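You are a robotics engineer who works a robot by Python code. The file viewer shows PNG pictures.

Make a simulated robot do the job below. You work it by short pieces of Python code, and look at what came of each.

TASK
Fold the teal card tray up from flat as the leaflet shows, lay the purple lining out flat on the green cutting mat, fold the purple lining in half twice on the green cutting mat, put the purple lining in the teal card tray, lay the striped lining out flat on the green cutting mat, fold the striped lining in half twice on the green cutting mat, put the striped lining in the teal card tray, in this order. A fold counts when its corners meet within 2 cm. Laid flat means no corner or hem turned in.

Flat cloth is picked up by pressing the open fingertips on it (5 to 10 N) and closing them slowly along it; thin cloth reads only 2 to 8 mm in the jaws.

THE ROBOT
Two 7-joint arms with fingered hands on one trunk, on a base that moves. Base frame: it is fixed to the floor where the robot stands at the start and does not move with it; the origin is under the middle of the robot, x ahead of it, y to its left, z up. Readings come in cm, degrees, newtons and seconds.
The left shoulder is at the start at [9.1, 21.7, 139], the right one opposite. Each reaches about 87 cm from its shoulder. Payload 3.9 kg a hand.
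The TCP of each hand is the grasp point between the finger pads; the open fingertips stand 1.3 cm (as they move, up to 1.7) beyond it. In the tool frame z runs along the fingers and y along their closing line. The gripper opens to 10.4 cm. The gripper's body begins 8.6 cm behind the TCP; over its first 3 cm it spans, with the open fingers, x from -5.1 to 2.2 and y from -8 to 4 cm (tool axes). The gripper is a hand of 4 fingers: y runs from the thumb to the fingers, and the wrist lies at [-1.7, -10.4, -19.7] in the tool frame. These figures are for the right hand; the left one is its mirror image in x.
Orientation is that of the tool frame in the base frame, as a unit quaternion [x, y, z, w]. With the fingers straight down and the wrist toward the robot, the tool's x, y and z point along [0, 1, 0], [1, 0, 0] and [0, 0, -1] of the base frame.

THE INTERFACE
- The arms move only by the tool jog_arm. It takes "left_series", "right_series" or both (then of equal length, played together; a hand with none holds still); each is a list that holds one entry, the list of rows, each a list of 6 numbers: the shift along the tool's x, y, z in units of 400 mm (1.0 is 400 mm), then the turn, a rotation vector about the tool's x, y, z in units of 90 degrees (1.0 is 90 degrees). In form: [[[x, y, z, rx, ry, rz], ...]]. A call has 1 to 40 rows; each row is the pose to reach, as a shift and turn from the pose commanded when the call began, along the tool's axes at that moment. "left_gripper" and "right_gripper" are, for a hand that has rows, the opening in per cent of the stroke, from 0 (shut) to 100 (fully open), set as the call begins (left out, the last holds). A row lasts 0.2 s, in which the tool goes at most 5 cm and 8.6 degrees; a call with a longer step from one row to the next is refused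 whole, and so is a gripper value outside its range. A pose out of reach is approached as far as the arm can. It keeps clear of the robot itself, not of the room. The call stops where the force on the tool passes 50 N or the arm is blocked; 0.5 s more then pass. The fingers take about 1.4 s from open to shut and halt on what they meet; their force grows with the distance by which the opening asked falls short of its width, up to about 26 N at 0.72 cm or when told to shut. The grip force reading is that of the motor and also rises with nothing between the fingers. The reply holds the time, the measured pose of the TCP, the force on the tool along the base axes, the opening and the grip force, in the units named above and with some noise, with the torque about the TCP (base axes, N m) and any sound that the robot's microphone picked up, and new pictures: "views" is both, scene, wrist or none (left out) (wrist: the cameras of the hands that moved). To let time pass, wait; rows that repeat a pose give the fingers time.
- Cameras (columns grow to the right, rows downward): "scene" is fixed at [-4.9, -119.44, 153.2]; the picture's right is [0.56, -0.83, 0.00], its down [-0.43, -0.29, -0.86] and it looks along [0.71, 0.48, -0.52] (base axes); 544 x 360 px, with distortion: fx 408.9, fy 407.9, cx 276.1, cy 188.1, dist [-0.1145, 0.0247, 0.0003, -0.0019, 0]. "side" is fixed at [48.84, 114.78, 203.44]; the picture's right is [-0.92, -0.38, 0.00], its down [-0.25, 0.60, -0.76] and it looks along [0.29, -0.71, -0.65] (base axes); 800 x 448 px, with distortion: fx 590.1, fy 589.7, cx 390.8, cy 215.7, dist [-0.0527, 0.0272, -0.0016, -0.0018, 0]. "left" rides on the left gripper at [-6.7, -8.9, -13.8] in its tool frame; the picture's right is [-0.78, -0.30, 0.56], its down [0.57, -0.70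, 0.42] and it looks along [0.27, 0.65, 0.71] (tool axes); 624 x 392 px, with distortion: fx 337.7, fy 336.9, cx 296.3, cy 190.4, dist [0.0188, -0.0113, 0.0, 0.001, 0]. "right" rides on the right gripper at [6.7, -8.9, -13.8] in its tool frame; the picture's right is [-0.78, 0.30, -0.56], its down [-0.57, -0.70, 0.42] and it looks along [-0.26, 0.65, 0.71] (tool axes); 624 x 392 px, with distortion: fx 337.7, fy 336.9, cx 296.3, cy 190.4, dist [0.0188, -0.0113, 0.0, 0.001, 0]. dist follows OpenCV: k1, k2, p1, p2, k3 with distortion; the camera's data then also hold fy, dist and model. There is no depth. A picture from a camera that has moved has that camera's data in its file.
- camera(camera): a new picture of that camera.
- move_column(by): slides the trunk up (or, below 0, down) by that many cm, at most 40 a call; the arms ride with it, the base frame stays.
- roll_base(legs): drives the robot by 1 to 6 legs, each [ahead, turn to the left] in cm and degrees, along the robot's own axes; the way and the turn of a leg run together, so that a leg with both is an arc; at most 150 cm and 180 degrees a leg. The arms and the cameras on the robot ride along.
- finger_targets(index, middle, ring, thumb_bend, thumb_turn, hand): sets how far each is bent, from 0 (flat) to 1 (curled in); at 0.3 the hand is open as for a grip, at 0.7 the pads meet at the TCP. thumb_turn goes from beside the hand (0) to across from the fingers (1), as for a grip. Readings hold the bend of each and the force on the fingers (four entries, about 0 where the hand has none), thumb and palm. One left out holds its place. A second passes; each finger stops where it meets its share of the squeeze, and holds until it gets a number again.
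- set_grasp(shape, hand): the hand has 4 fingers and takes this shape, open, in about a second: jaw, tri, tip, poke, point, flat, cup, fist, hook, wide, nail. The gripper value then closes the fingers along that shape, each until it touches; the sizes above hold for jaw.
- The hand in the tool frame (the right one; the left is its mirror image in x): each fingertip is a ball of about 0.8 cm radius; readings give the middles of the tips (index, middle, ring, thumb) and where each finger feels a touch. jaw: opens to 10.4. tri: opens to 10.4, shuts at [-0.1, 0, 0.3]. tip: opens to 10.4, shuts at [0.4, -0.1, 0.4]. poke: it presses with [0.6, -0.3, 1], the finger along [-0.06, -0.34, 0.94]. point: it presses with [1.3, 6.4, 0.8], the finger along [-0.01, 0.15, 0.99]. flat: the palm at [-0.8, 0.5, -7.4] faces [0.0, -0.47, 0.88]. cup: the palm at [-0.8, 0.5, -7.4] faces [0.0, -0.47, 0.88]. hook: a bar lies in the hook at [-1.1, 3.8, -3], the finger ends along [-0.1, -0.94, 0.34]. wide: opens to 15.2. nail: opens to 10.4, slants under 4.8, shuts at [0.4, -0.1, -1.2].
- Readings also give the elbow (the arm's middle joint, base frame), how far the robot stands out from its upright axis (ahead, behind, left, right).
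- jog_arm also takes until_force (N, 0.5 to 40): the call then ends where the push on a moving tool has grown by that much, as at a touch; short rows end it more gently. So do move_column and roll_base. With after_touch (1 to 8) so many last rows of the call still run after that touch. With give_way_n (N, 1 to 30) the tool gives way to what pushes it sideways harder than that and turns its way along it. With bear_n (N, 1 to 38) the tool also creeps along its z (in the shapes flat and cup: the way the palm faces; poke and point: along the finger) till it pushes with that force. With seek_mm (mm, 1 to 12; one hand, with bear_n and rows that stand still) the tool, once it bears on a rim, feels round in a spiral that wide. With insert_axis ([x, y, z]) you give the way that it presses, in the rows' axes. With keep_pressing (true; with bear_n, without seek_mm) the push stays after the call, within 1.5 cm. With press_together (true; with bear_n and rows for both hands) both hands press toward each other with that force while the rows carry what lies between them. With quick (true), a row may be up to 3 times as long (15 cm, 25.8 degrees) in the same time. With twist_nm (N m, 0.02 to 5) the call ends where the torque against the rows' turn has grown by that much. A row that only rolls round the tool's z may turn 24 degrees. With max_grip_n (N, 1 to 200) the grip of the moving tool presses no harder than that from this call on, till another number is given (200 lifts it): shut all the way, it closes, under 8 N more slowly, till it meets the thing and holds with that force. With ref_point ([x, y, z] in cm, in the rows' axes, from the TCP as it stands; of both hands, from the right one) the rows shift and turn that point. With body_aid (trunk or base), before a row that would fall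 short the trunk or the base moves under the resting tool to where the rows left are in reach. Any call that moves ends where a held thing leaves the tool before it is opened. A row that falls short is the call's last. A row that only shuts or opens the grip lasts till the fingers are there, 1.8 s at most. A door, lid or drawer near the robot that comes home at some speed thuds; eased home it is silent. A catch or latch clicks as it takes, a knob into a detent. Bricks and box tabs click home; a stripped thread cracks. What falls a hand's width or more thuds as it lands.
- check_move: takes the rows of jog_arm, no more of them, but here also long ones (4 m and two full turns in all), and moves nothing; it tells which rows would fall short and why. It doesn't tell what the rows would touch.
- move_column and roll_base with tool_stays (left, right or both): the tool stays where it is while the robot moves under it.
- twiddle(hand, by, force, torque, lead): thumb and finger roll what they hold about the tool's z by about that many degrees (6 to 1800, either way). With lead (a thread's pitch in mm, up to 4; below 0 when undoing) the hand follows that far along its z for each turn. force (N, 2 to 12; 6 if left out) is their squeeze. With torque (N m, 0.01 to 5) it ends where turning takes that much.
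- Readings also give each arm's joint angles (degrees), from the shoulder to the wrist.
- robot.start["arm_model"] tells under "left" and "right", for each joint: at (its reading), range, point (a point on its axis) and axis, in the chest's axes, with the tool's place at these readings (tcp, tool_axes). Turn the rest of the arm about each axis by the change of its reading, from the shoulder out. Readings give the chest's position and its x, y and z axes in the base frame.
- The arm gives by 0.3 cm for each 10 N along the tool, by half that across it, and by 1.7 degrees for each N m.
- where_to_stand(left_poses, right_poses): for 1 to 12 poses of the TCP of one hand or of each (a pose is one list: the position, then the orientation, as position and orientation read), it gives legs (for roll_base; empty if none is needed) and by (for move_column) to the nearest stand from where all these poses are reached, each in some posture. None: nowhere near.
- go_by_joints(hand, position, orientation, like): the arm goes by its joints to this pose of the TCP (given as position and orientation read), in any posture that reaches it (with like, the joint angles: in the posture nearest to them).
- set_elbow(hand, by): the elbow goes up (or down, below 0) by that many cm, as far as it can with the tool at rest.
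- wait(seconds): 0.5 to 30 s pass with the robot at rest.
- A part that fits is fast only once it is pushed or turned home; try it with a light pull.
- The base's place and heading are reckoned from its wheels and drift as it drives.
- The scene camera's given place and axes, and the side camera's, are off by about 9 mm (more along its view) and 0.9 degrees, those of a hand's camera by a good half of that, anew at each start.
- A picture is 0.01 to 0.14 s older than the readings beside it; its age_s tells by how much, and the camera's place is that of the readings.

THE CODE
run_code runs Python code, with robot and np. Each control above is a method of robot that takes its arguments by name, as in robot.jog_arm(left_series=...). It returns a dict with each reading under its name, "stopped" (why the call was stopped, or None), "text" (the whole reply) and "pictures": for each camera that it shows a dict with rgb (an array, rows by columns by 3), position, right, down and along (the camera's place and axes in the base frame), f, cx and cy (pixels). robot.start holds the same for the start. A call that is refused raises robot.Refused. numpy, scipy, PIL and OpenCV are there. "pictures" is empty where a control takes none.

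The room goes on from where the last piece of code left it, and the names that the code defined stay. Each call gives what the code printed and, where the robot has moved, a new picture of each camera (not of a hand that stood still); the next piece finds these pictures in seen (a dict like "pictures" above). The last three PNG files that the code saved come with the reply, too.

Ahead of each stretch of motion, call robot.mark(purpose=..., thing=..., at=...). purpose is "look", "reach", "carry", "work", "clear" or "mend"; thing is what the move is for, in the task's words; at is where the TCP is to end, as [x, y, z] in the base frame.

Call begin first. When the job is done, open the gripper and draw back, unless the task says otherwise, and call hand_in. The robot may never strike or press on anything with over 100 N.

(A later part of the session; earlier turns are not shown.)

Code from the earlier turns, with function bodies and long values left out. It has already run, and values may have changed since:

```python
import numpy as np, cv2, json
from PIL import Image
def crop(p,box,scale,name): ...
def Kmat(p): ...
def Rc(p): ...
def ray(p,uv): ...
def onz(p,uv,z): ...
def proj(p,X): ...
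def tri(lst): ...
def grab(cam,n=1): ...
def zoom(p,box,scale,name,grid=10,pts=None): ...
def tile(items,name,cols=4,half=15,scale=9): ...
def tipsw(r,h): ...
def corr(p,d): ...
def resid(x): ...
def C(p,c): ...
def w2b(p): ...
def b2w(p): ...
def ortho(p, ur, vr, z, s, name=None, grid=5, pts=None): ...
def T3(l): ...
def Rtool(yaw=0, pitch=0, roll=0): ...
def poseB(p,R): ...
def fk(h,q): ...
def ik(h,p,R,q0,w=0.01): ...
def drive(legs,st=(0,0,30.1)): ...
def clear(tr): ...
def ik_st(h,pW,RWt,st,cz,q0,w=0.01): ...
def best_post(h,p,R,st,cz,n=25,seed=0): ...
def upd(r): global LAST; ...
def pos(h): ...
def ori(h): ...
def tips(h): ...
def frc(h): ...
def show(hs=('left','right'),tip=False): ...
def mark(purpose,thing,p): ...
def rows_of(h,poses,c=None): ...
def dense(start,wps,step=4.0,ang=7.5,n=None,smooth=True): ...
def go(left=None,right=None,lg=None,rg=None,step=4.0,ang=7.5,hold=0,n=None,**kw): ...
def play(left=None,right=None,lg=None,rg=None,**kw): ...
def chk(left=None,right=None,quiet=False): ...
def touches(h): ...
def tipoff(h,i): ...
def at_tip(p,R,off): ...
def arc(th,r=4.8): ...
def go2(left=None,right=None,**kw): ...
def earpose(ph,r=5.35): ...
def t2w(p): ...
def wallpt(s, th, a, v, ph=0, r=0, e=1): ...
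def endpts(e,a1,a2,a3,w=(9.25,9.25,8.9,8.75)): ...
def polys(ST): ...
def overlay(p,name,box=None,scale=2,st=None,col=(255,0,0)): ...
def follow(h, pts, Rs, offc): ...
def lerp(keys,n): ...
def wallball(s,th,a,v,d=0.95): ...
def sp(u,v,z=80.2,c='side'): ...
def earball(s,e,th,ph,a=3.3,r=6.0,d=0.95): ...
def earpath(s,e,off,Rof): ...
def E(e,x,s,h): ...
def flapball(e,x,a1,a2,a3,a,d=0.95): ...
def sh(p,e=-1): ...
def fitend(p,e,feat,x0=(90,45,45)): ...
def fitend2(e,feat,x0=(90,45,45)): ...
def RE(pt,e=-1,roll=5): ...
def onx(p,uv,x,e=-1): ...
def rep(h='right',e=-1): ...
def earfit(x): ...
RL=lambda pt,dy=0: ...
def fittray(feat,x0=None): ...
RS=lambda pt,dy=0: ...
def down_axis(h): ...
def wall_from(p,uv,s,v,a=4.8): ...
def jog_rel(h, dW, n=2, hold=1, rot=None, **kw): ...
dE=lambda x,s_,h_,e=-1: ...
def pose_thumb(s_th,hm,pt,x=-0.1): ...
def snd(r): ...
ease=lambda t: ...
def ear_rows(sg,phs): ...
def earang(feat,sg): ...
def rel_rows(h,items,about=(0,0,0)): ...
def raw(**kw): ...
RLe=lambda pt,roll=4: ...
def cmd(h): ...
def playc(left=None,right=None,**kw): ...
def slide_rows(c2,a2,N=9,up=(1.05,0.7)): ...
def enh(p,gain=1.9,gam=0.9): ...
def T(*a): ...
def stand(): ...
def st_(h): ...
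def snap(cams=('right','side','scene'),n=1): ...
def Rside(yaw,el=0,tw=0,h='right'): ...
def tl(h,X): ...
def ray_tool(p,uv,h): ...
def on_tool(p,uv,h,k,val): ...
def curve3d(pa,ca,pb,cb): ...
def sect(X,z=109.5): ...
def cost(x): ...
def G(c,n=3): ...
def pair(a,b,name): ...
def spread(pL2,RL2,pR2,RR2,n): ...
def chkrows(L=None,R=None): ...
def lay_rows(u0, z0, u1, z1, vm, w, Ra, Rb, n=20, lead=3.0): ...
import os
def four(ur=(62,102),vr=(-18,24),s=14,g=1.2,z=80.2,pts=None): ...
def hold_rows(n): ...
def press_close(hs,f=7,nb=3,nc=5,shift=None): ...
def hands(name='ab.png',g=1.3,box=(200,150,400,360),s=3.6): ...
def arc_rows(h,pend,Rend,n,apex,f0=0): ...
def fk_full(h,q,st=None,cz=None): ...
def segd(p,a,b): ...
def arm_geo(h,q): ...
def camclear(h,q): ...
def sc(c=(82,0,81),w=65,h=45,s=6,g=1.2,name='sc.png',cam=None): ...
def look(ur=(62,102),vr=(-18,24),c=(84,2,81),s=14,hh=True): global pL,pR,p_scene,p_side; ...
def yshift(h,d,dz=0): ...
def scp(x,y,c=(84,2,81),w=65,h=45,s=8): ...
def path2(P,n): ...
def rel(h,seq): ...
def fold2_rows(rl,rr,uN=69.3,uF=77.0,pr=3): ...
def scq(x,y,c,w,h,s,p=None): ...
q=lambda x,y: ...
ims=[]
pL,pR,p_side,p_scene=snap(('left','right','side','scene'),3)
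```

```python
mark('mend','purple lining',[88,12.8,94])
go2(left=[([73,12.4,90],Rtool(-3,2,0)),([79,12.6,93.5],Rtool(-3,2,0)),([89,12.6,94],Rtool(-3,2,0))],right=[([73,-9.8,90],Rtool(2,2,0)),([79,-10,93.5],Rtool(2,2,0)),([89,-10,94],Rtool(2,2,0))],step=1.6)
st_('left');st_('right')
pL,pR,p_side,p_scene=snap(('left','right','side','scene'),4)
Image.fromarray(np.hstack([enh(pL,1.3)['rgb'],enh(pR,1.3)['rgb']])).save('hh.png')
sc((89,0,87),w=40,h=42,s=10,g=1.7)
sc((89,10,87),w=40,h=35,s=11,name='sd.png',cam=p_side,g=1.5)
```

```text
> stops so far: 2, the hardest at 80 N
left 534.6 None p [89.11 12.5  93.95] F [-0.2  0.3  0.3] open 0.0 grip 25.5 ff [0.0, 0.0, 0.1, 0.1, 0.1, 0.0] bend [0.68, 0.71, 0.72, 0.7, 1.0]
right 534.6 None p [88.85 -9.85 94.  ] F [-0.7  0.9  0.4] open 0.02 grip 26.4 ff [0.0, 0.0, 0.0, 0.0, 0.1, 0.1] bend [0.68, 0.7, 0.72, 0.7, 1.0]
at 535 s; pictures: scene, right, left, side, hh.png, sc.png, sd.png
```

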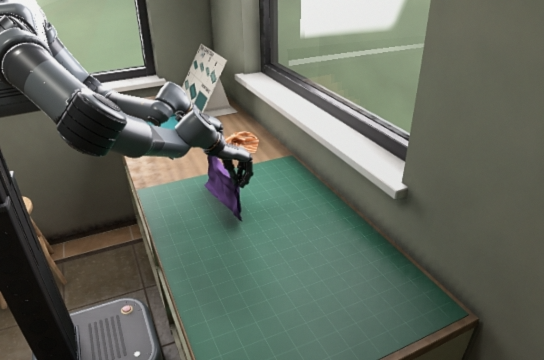

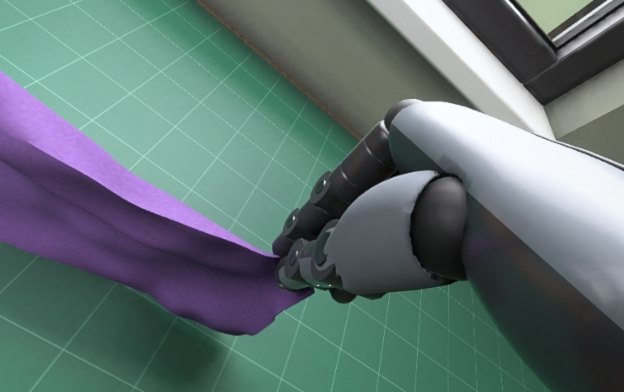

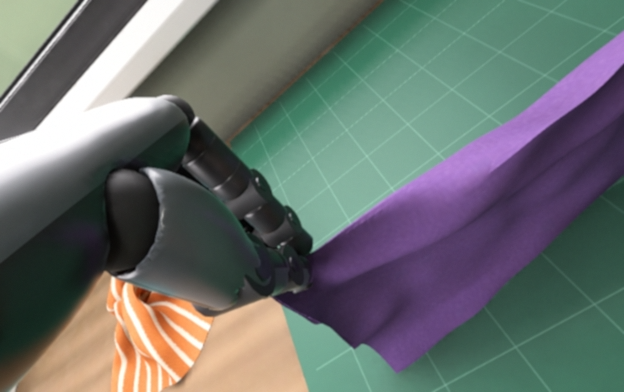

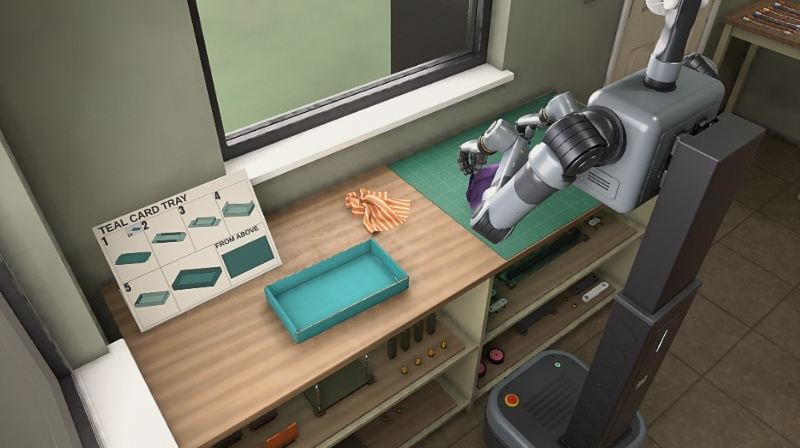

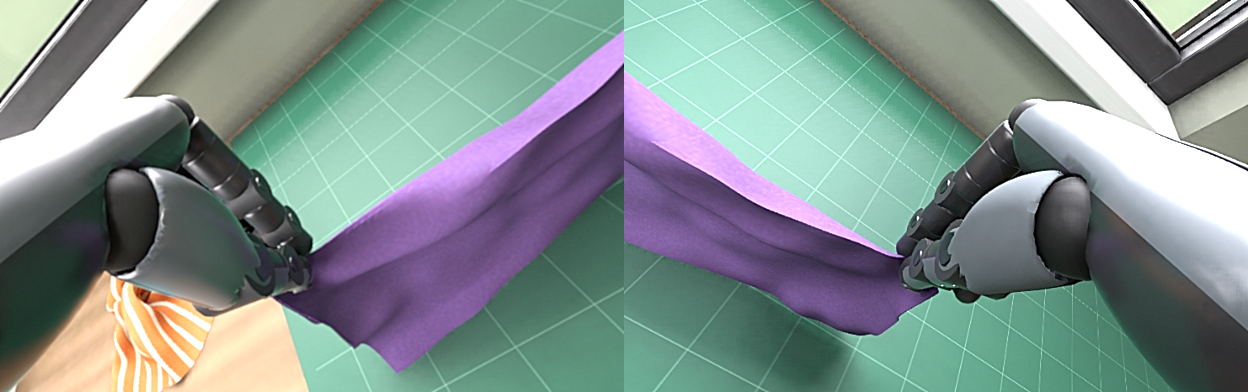

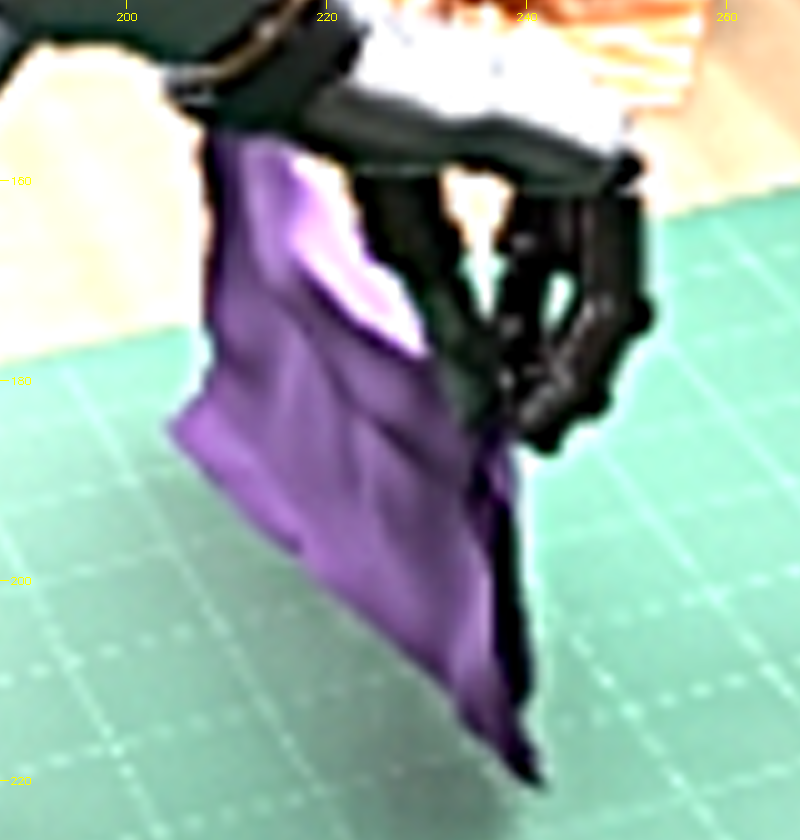

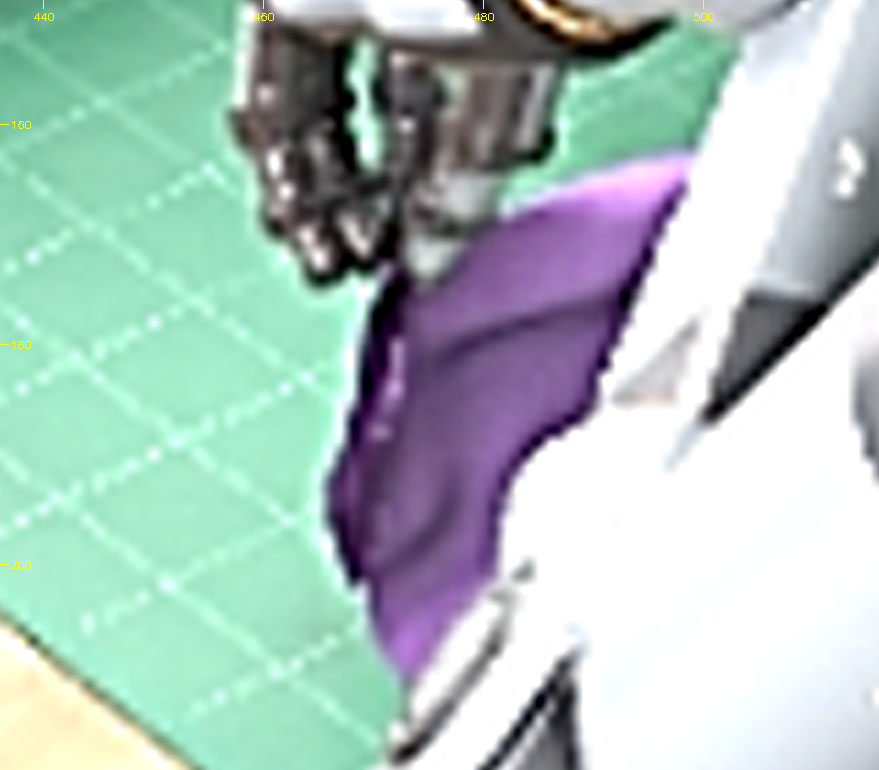

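```python
qs=lambda x,y:scq(x,y,(89,0,87),40,42,10)
qd=lambda x,y:scq(x,y,(89,10,87),40,35,11,p_side)
print('NL',T((pL,(399,373)),(p_scene,qs(168,428))),T((pL,(399,373)),(p_side,qd(405,682))))
print('FL',T((pL,(355,347)),(p_side,qd(355,583))))
def ray_at(p,uv,ax,val):
    o=b2w(np.array(p['position'])).ravel();a=np.ravel(b2w(onz(p,uv,80.0)));d=a-o;t=(val-o[ax])/d[ax];return np.round(o+t*d,1)
for v in(-11,-12): print('NR',ray_at(p_scene,qs(545,790),1,v),'FR',ray_at(p_scene,qs(527,705),1,v))
for v in(14,15): print('NL',ray_at(p_side,qd(405,682),1,v),'FL',ray_at(p_side,qd(355,583),1,v))
p_scene=G('scene',10)
c=np.ravel(proj(p_scene,w2b([89,-11,87])))
im=p_scene['rgb'].astype(float);im=np.clip(255*(im/255)**0.55,0,255).astype(np.uint8)
zoom(dict(rgb=im),(c[0]-16,c[1]-24,c[0]+16,c[1]+24),18,'a1.png',10)
im=pR['rgb'].astype(float);im=np.clip(255*(im/255)**0.6,0,255).astype(np.uint8)
zoom(dict(rgb=im),(140,220,340,360),5,'a2.png',20)
pair('a1.png','a2.png','ab.png');os.remove('a1.png');os.remove('a2.png')
```

```text
NL (array([85.1, 14.5, 79.9]), array([[-0.8, -2. ],
       [-0.4,  0.1]])) (array([84.9, 14.4, 80.5]), array([[-1.4, -1. ],
       [ 0.3,  0.2]]))
FL (array([86.7, 15.3, 83.6]), array([[ 1.1,  0.9],
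       [-0.2, -0.2]]))
NR [ 89.1 -11.   79.7] FR [ 88.7 -11.   83. ]
NR [ 88.8 -12.   80.5] FR [ 88.4 -12.   83.7]
NL [85.4 14.  80. ] FL [87.8 14.  82.2]
NL [84.5 15.  81.1] FL [86.9 15.  83.3]
at 535 s; pictures: ab.png
```

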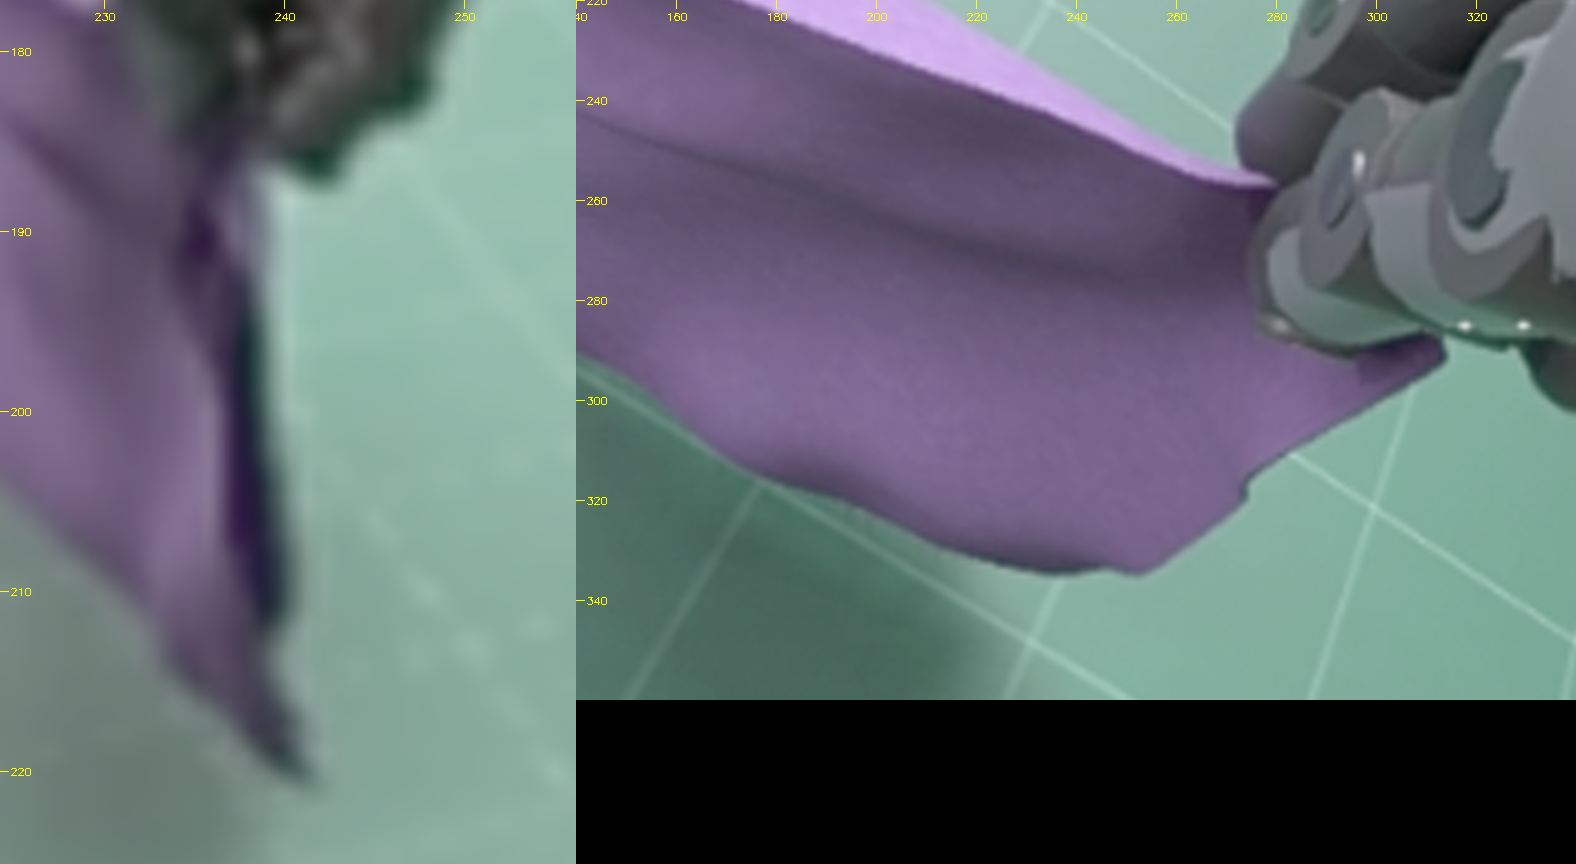

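```python
Q=path2([[89,94,2],[88.6,95.0,2],[87,94.9,4],[84.5,93.6,8],[82,92,12],[79.5,90,17],[77.3,88,22]],14)
vL,vR=12.65,-10.05
L=[(np.array([u,vL,z]),Rtool(-3,p,0)) for u,z,p in Q];R=[(np.array([u,vR,z]),Rtool(2,p,0)) for u,z,p in Q]
print(chkrows(L,R))
mark('work','purple lining',[72,vL,82.7])
play(L,R)
st_('left');st_('right')
def gam(p,g=0.7):
    q=dict(p);q['rgb']=np.clip(255*(p['rgb']/255.)**g,0,255).astype(np.uint8);return q
def ends(cR,cL,s=13,w=32,h=26,n=6,name='ends.png'):
    global p_side,p_scene
    p_side=G('side',n);p_scene=G('scene',n)
    c=np.ravel(proj(p_side,w2b(list(cL))));zoom(gam(p_side,0.8),(c[0]-w,c[1]-h,c[0]+w,c[1]+h),s,'a1.png',10)
    c=np.ravel(proj(p_scene,w2b(list(cR))));zoom(gam(p_scene,0.8),(c[0]-w,c[1]-h,c[0]+w,c[1]+h),s,'a2.png',10)
    pair('a1.png','a2.png',name);os.remove('a1.png');os.remove('a2.png')
ends((81,-6,83),(81,11,83))
```

```text
True
  > stops so far: 2, the hardest at 80 N
left 538.5 None p [77.08 12.56 87.89] F [ 0.7 -0.3 -0.5] open 0.0 grip 25.7 ff [0.1, 0.0, 0.1, 0.1, 0.0, 0.0] bend [0.69, 0.71, 0.72, 0.7, 1.0]
right 538.5 None p [ 77.51 -10.2   87.89] F [ 0.1 -0.1  0.4] open 0.02 grip 26.3 ff [0.1, 0.0, 0.0, 0.0, 0.0, 0.0] bend [0.69, 0.7, 0.72, 0.7, 1.0]
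at 539 s; pictures: scene, right, left, side, ends.png
```

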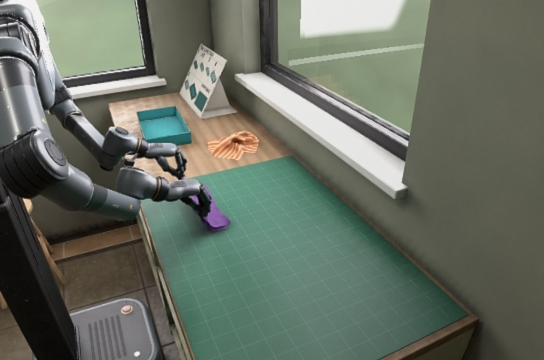

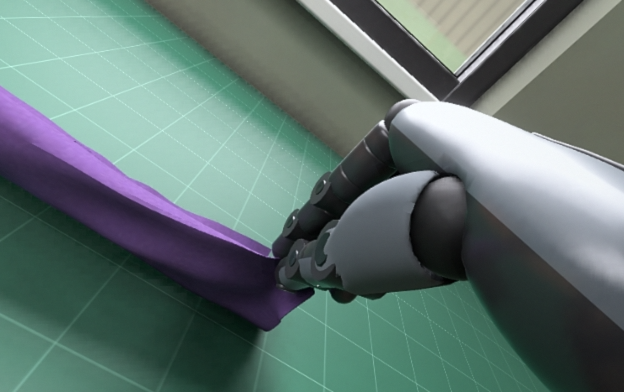

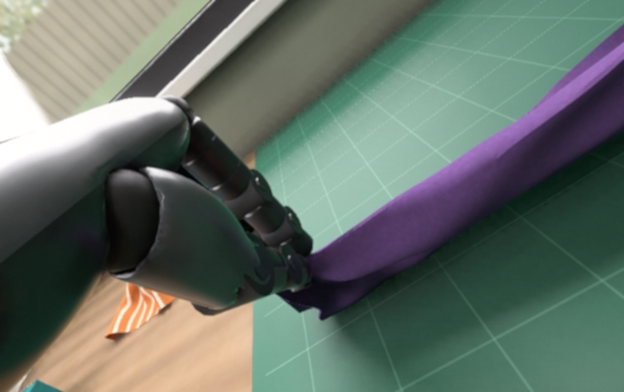

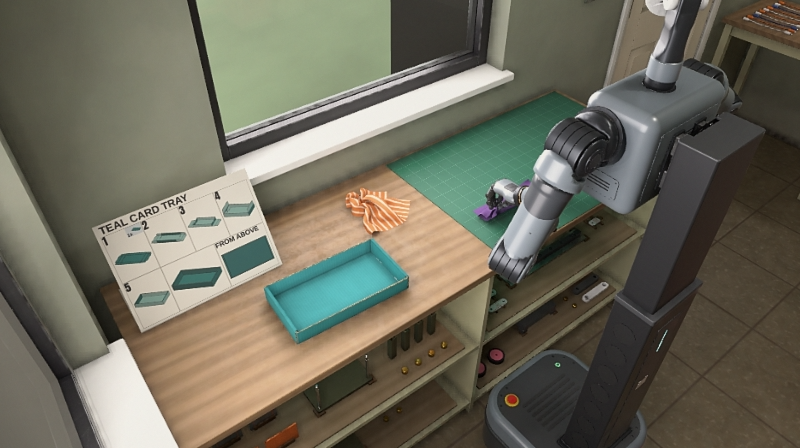

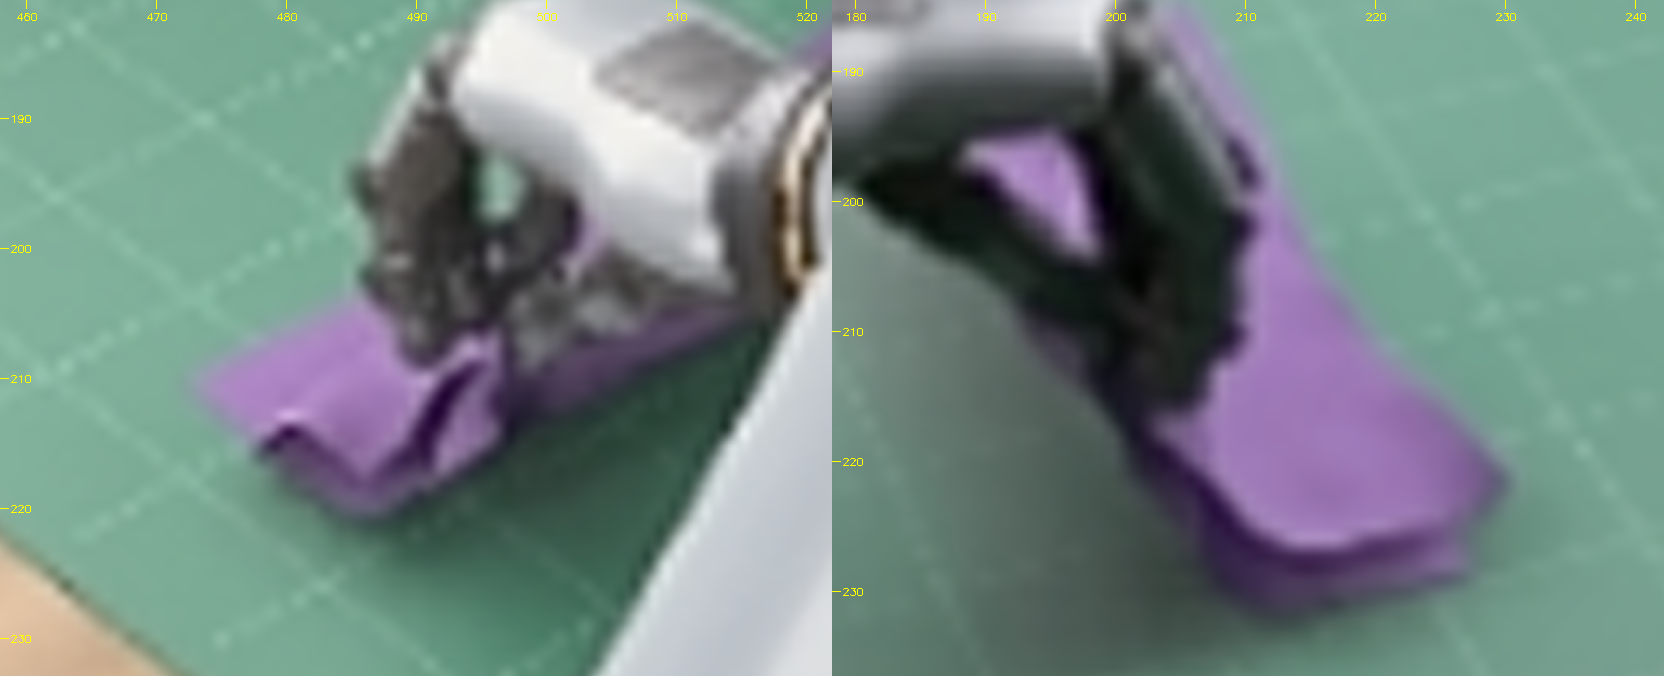

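```python
f=lambda p,uv,z:np.round(np.ravel(b2w(onz(p,uv,z))),1)
print('R bot',f(p_scene,(227.3,228.4),80.25),'R top',f(p_scene,(230.4,221.7),80.4),f(p_scene,(230.4,221.7),81.5))
print('L bot',f(p_side,(472.6,210.4),80.25),'L top',f(p_side,(477.7,216),80.4),'crest',f(p_side,(480.5,213.3),81.7))
pL,pR=snap(('left','right'),3)
four((70,94),(-16,20),20,z=80.3)
```

```text
R bot [ 83.6 -13.2  80.2] R top [ 85.6 -10.7  80.4] [ 85.1 -12.1  81.5]
L bot [85.4 14.2 80.2] L top [82.2 14.9 80.4] crest [81.6 14.4 81.7]
at 539 s; pictures: four.png
```

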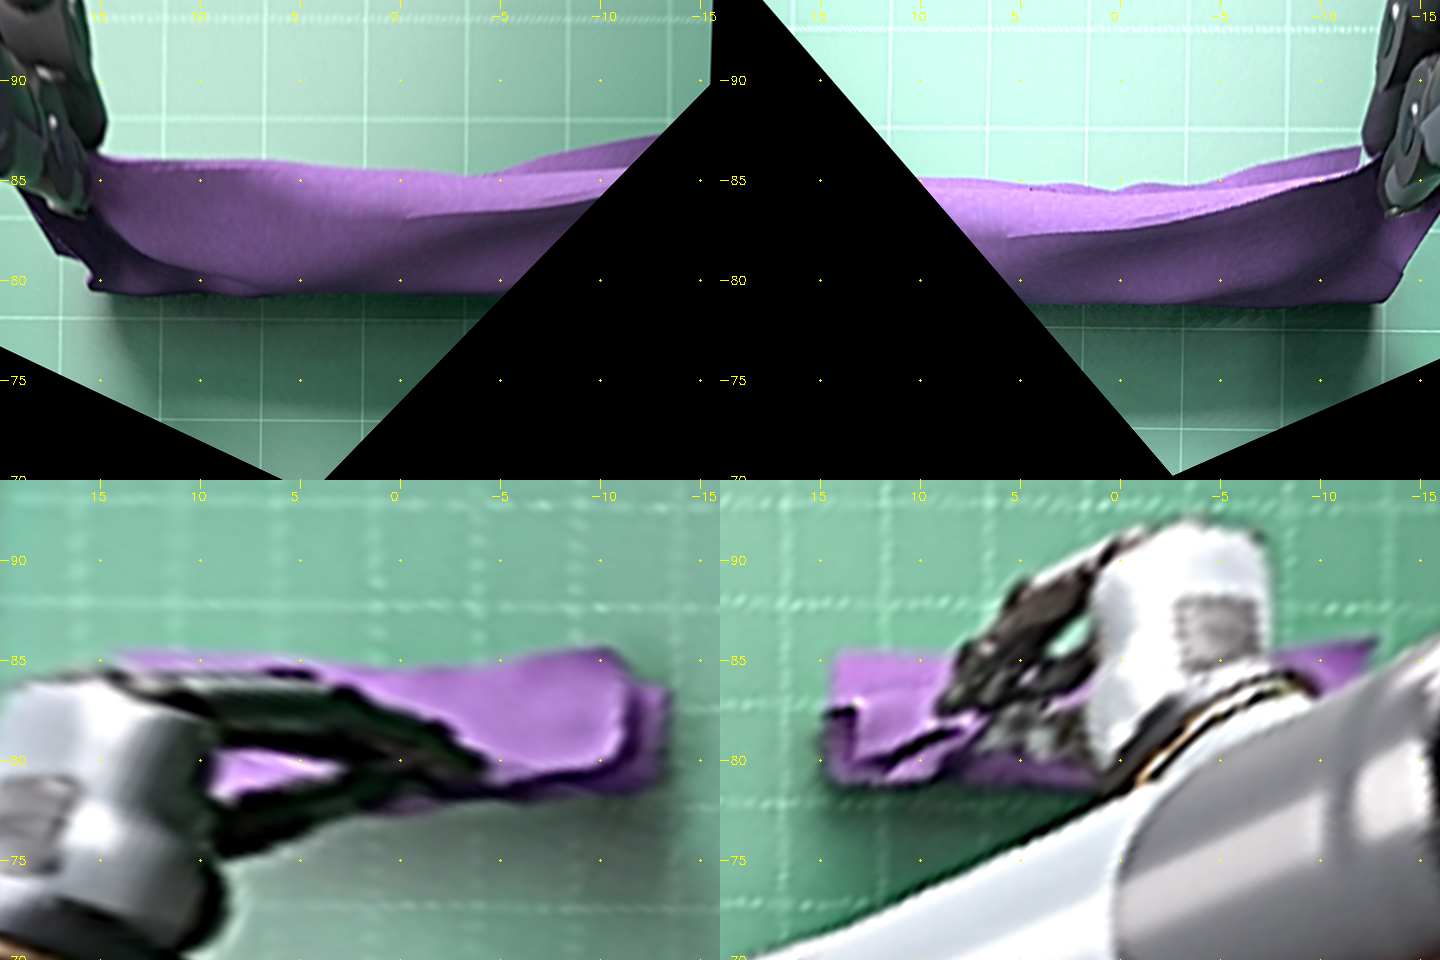

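```python
QL=path2([[77.1,87.9,22],[75.6,86.2,26],[74.3,84.3,30],[73.2,82.7,32]],6)
QR=path2([[77.5,87.9,22],[75.6,86.2,26],[74.1,84.3,30],[72.9,82.7,32]],6)
L=[(np.array([u,vL,z]),Rtool(-3,p,0)) for u,z,p in QL];R=[(np.array([u,vR,z]),Rtool(2,p,0)) for u,z,p in QR]
play(L,R)
st_('left');st_('right')
ends((80,-6,82),(80,11,82))
pL,pR=snap(('left','right'),3)
four((66,90),(-16,20),20,z=80.3)
```

```text
> stops so far: 2, the hardest at 80 N
left 540.5 None p [73.34 12.61 82.8 ] F [0.1 0.2 0.4] open 0.0 grip 25.7 ff [0.1, 0.1, 0.1, 0.1, 0.1, 0.1] bend [0.69, 0.71, 0.72, 0.7, 1.0]
right 540.5 None p [ 72.72 -10.    82.67] F [-0.4 -0.   0.1] open 0.02 grip 25.7 ff [0.0, 0.0, 0.0, 0.0, 0.0, 0.1] bend [0.69, 0.7, 0.72, 0.7, 1.0]
at 541 s; pictures: scene, right, left, side, ends.png, four.png
```

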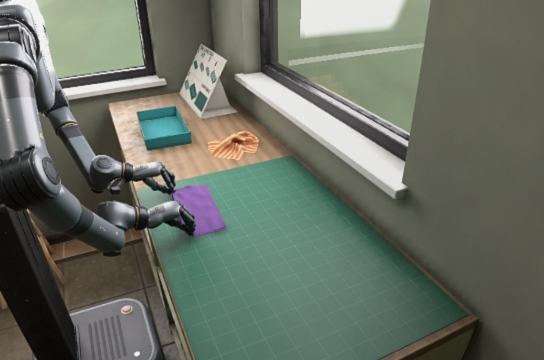

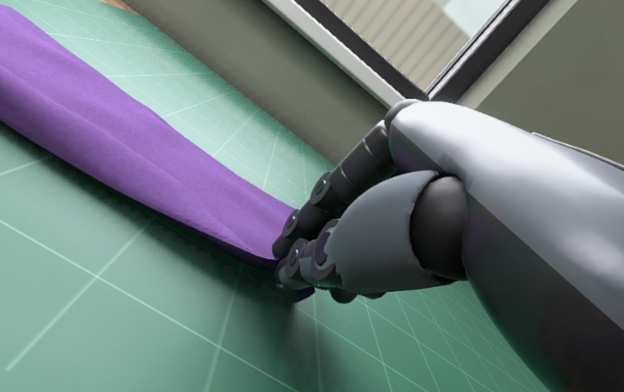

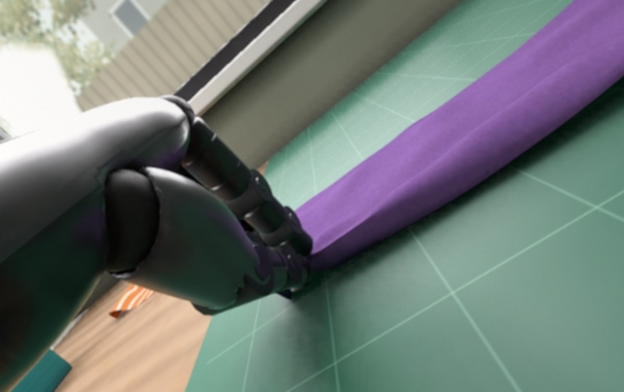

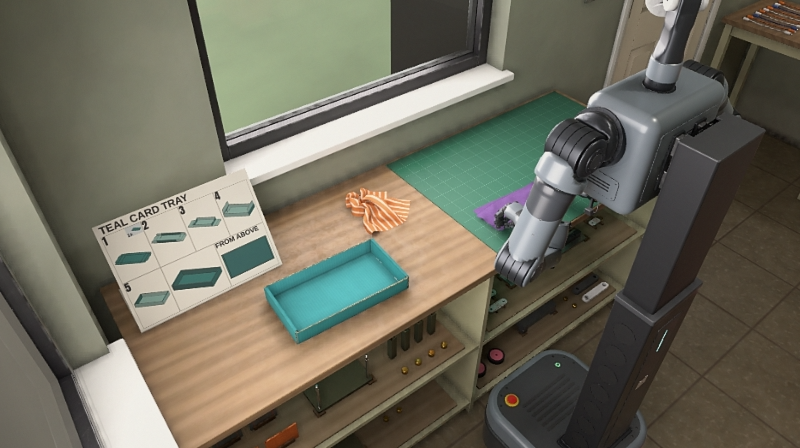

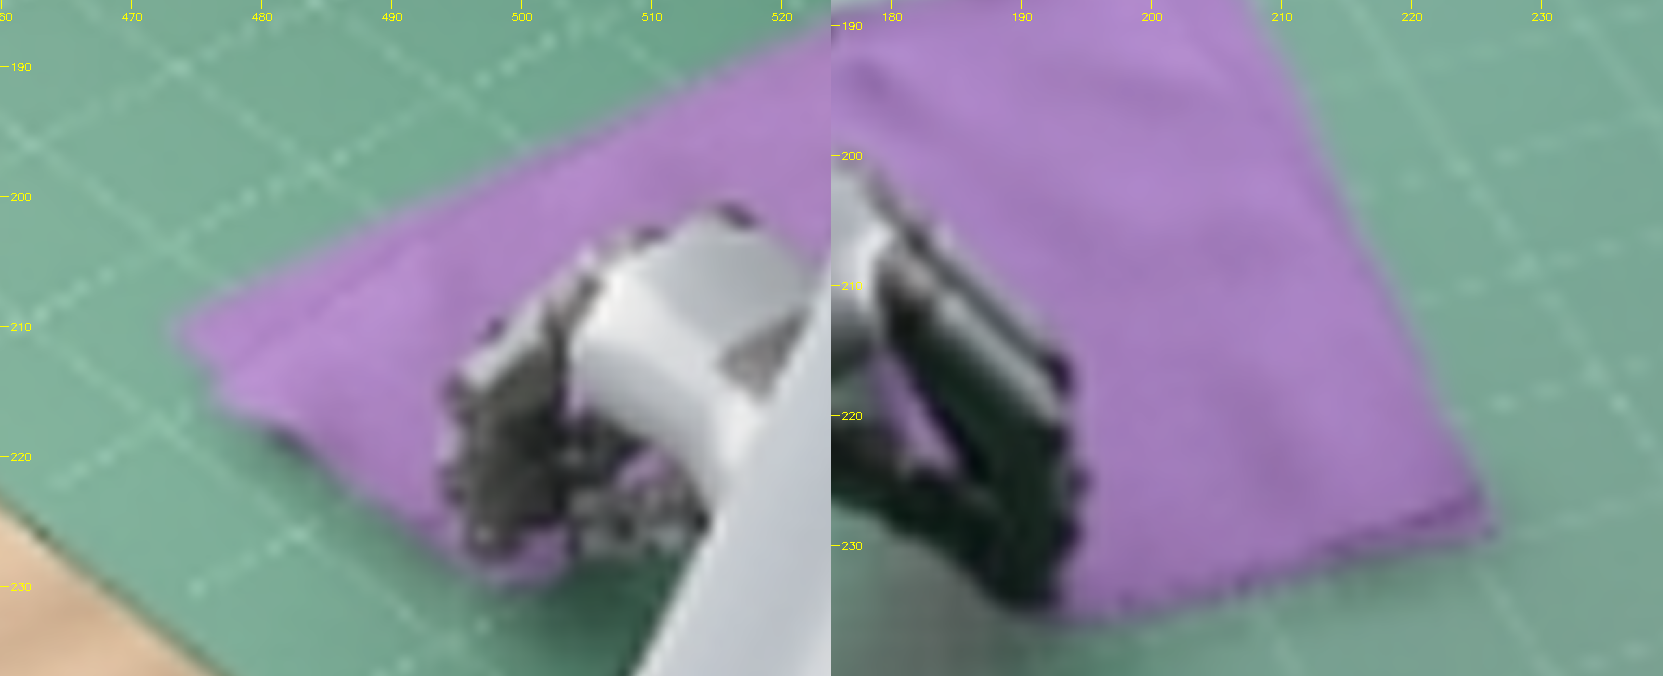

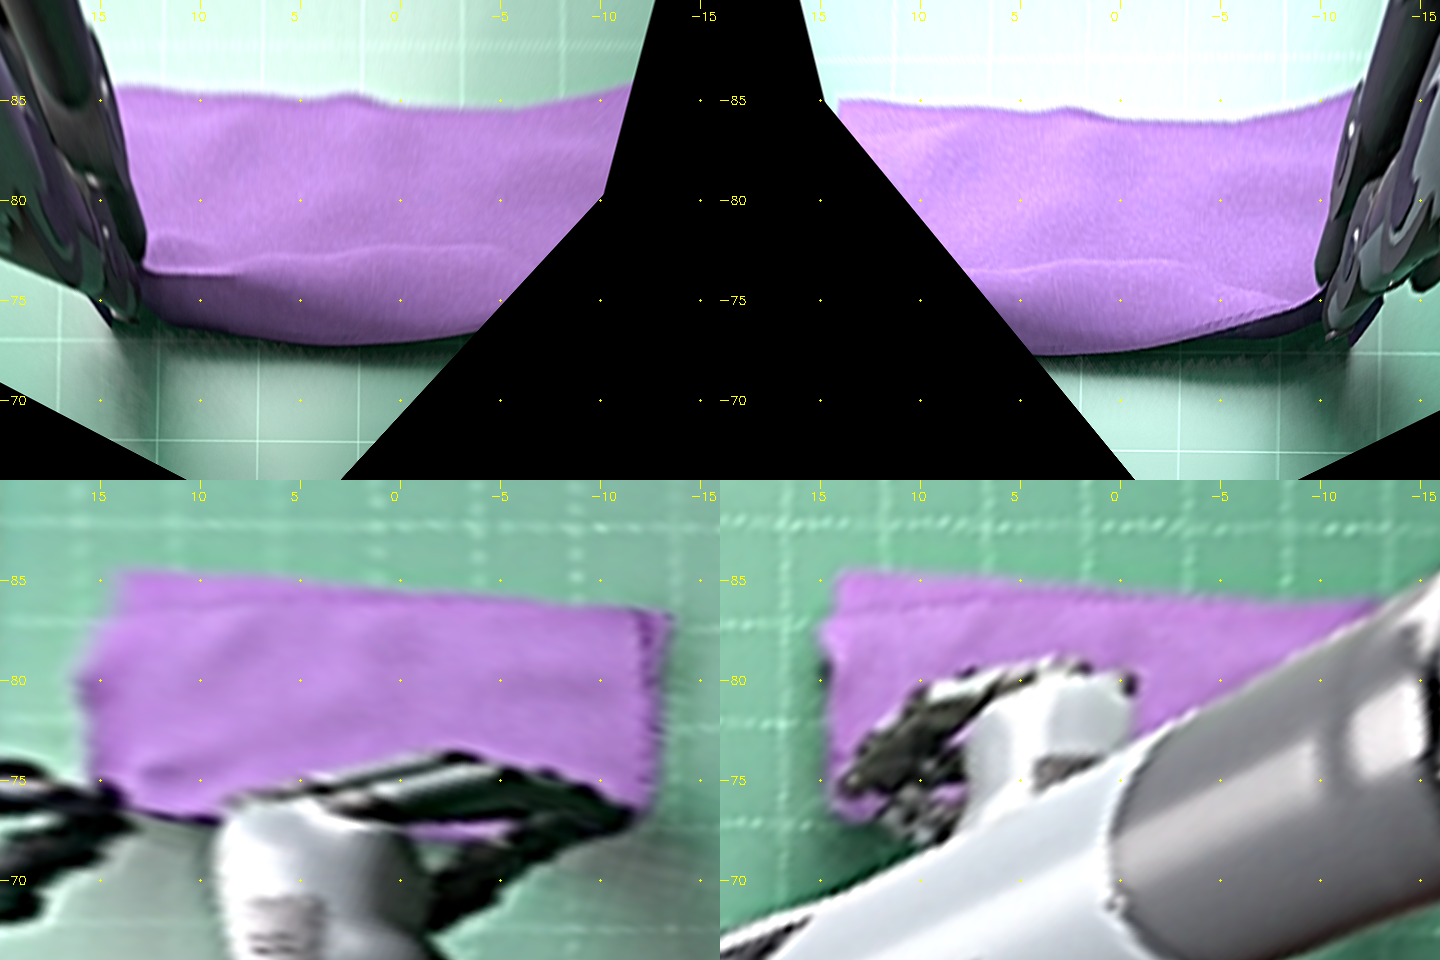

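```python
go(left=[([75.6,12.55,82.5],Rtool(-6,33,0))],n=5)
st_('left')
ends((80,-6,82),(80,11,82))
pL,pR=snap(('left','right'),3)
four((66,90),(-16,20),20,z=80.3)
```

```text
> stops so far: 2, the hardest at 80 N
left 541.9 None p [75.57 12.58 82.5 ] F [-0.7 -0.5  0.4] open 0.0 grip 25.8 ff [0.0, 0.0, 0.0, 0.0, 0.0, 0.0] bend [0.69, 0.71, 0.72, 0.7, 1.0]
at 542 s; pictures: scene, left, side, ends.png, four.png
```

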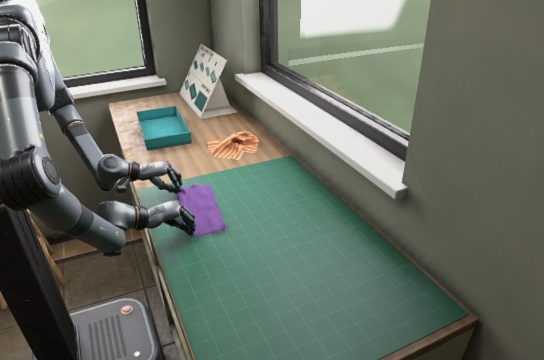

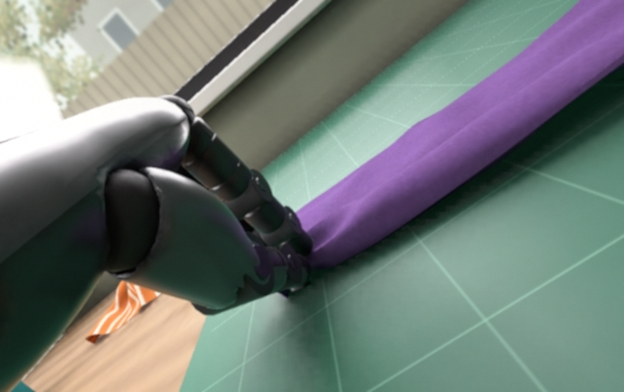

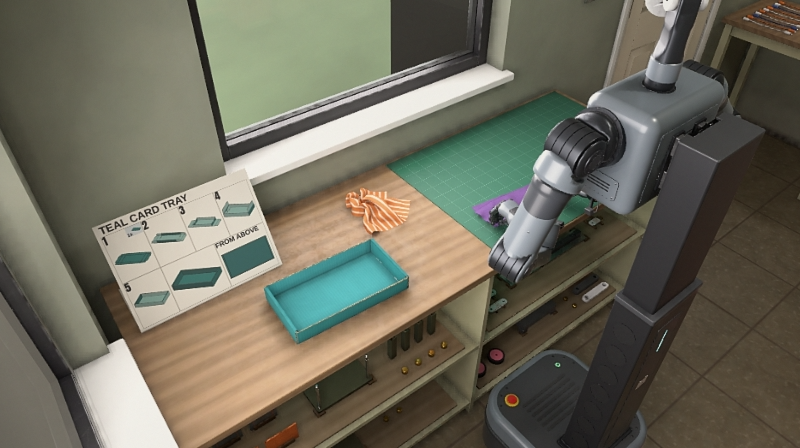

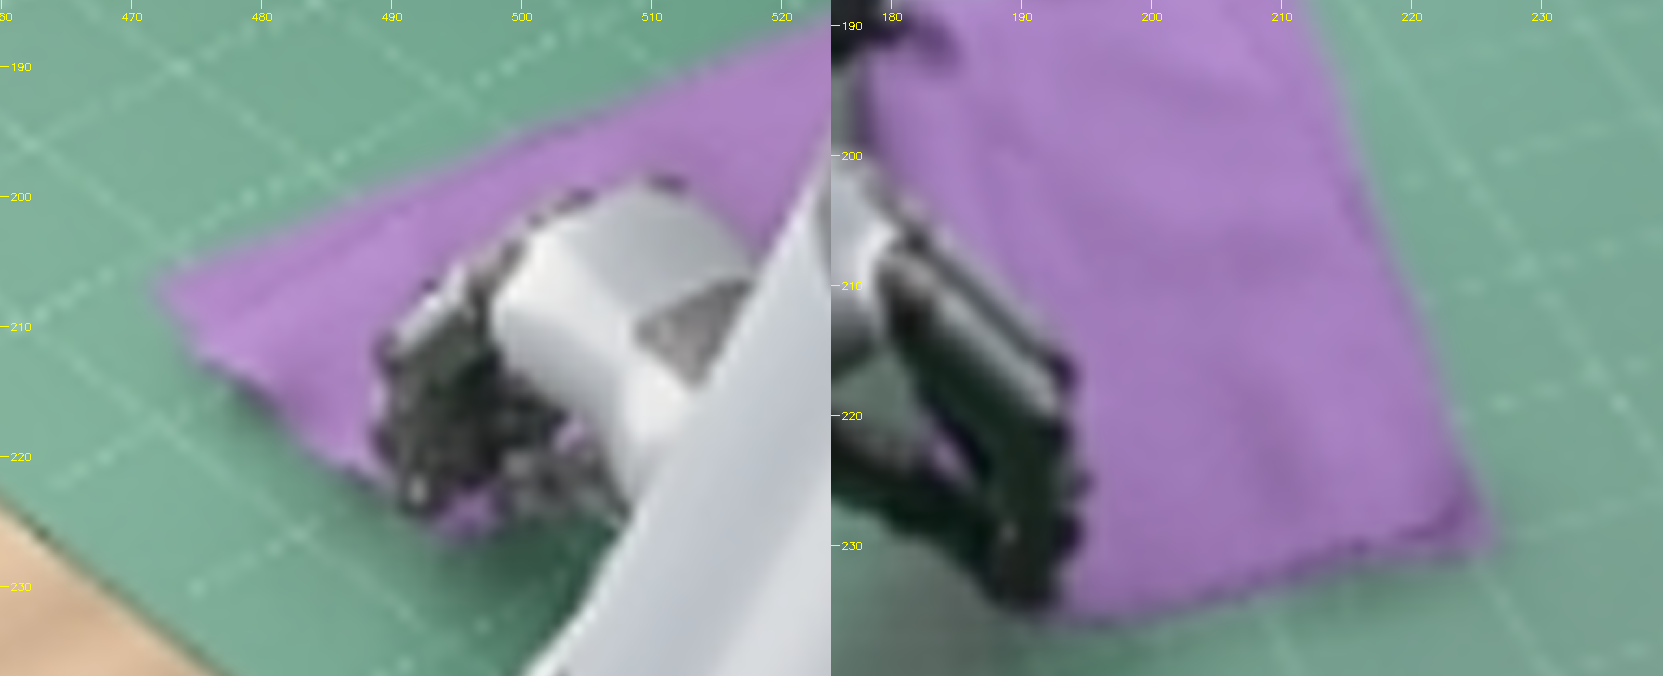

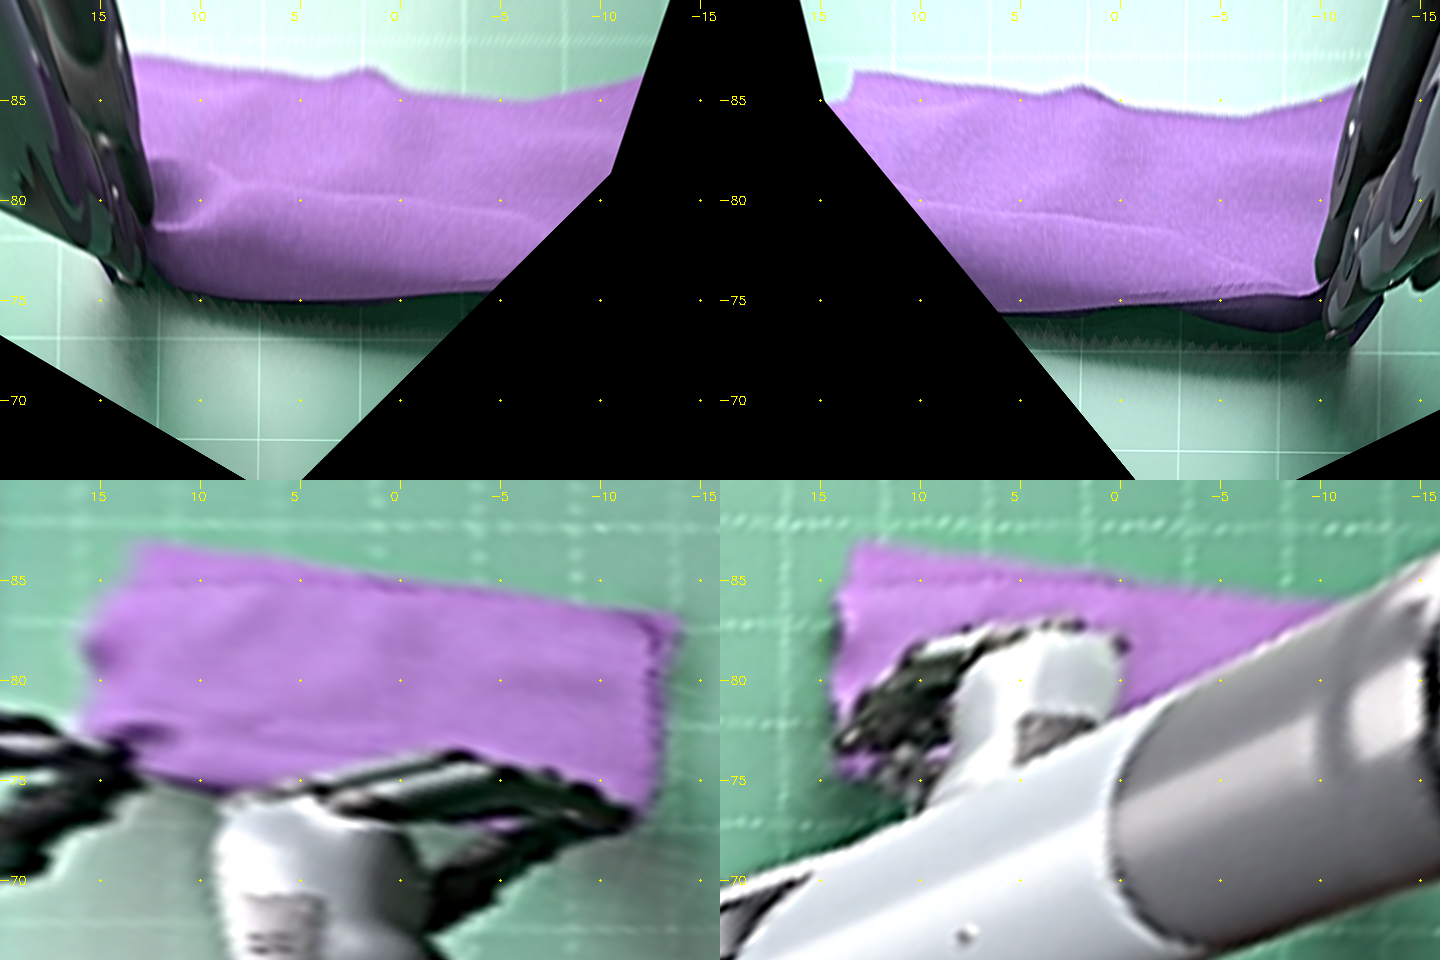

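```python
Rp=Rtool(78,-10,-12)
tipI=np.array([0.8,1.95,0.42])   # index tip centre at about 22 % opening
def tcp_for(R,tip,P): return np.array(P,float)-R.apply(tip)
Rs=rel('right',[(0,0,0),(-0.3,0,0.15),(-1.2,-0.1,0.8),(-2.2,-0.3,2.0),(-2.6,-0.4,4.0)])
pA=tcp_for(Rp,tipI,[86.9,12.2,84.5])
Rs+=dense(Rs[-1],[([74,-9,91],Rtool(20,18,-3)),([84,0,91],Rtool(58,0,-9)),(pA,Rp)],3.0,7.5)
print(len(Rs),chkrows(None,Rs),pA)
for n,t in dict(idx=tipI,mid=[-1.1,1.95,0.4],ring=[-3.05,1.95,0],th=[0,-2,0.3],cam=[6.7,-8.9,-13.8]).items(): print(n,np.round(pA+Rp.apply(t),1))
mark('mend','purple lining',pA)
play(None,Rs,rg=22)
st_('right')
pL,pR,p_side,p_scene=snap(('left','right','side','scene'),4)
four((68,92),(-16,20),20,z=80.3)
Image.fromarray(np.hstack([enh(pL,1.3)['rgb'],enh(pR,1.3)['rgb']])).save('hh.png')
```

```text
18 True [87.20157223 10.27508169 85.40699707]
idx [86.9 12.2 84.5]
mid [88.7 11.9 84.9]
ring [90.5 11.6 85.7]
th [86.8  8.3 85.5]
cam [76.6  5.7 98.9]
  > stops so far: 2, the hardest at 80 N
right 546.7 None p [87.44 10.23 85.46] F [-0.6  0.   0.4] open 2.5 grip 0.0 ff [0.0, 0.0, 0.0, 0.0, 0.0, 0.0] bend [0.61, 0.61, 0.61, 0.6, 1.0]
at 547 s; pictures: scene, right, side, four.png, hh.png
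```

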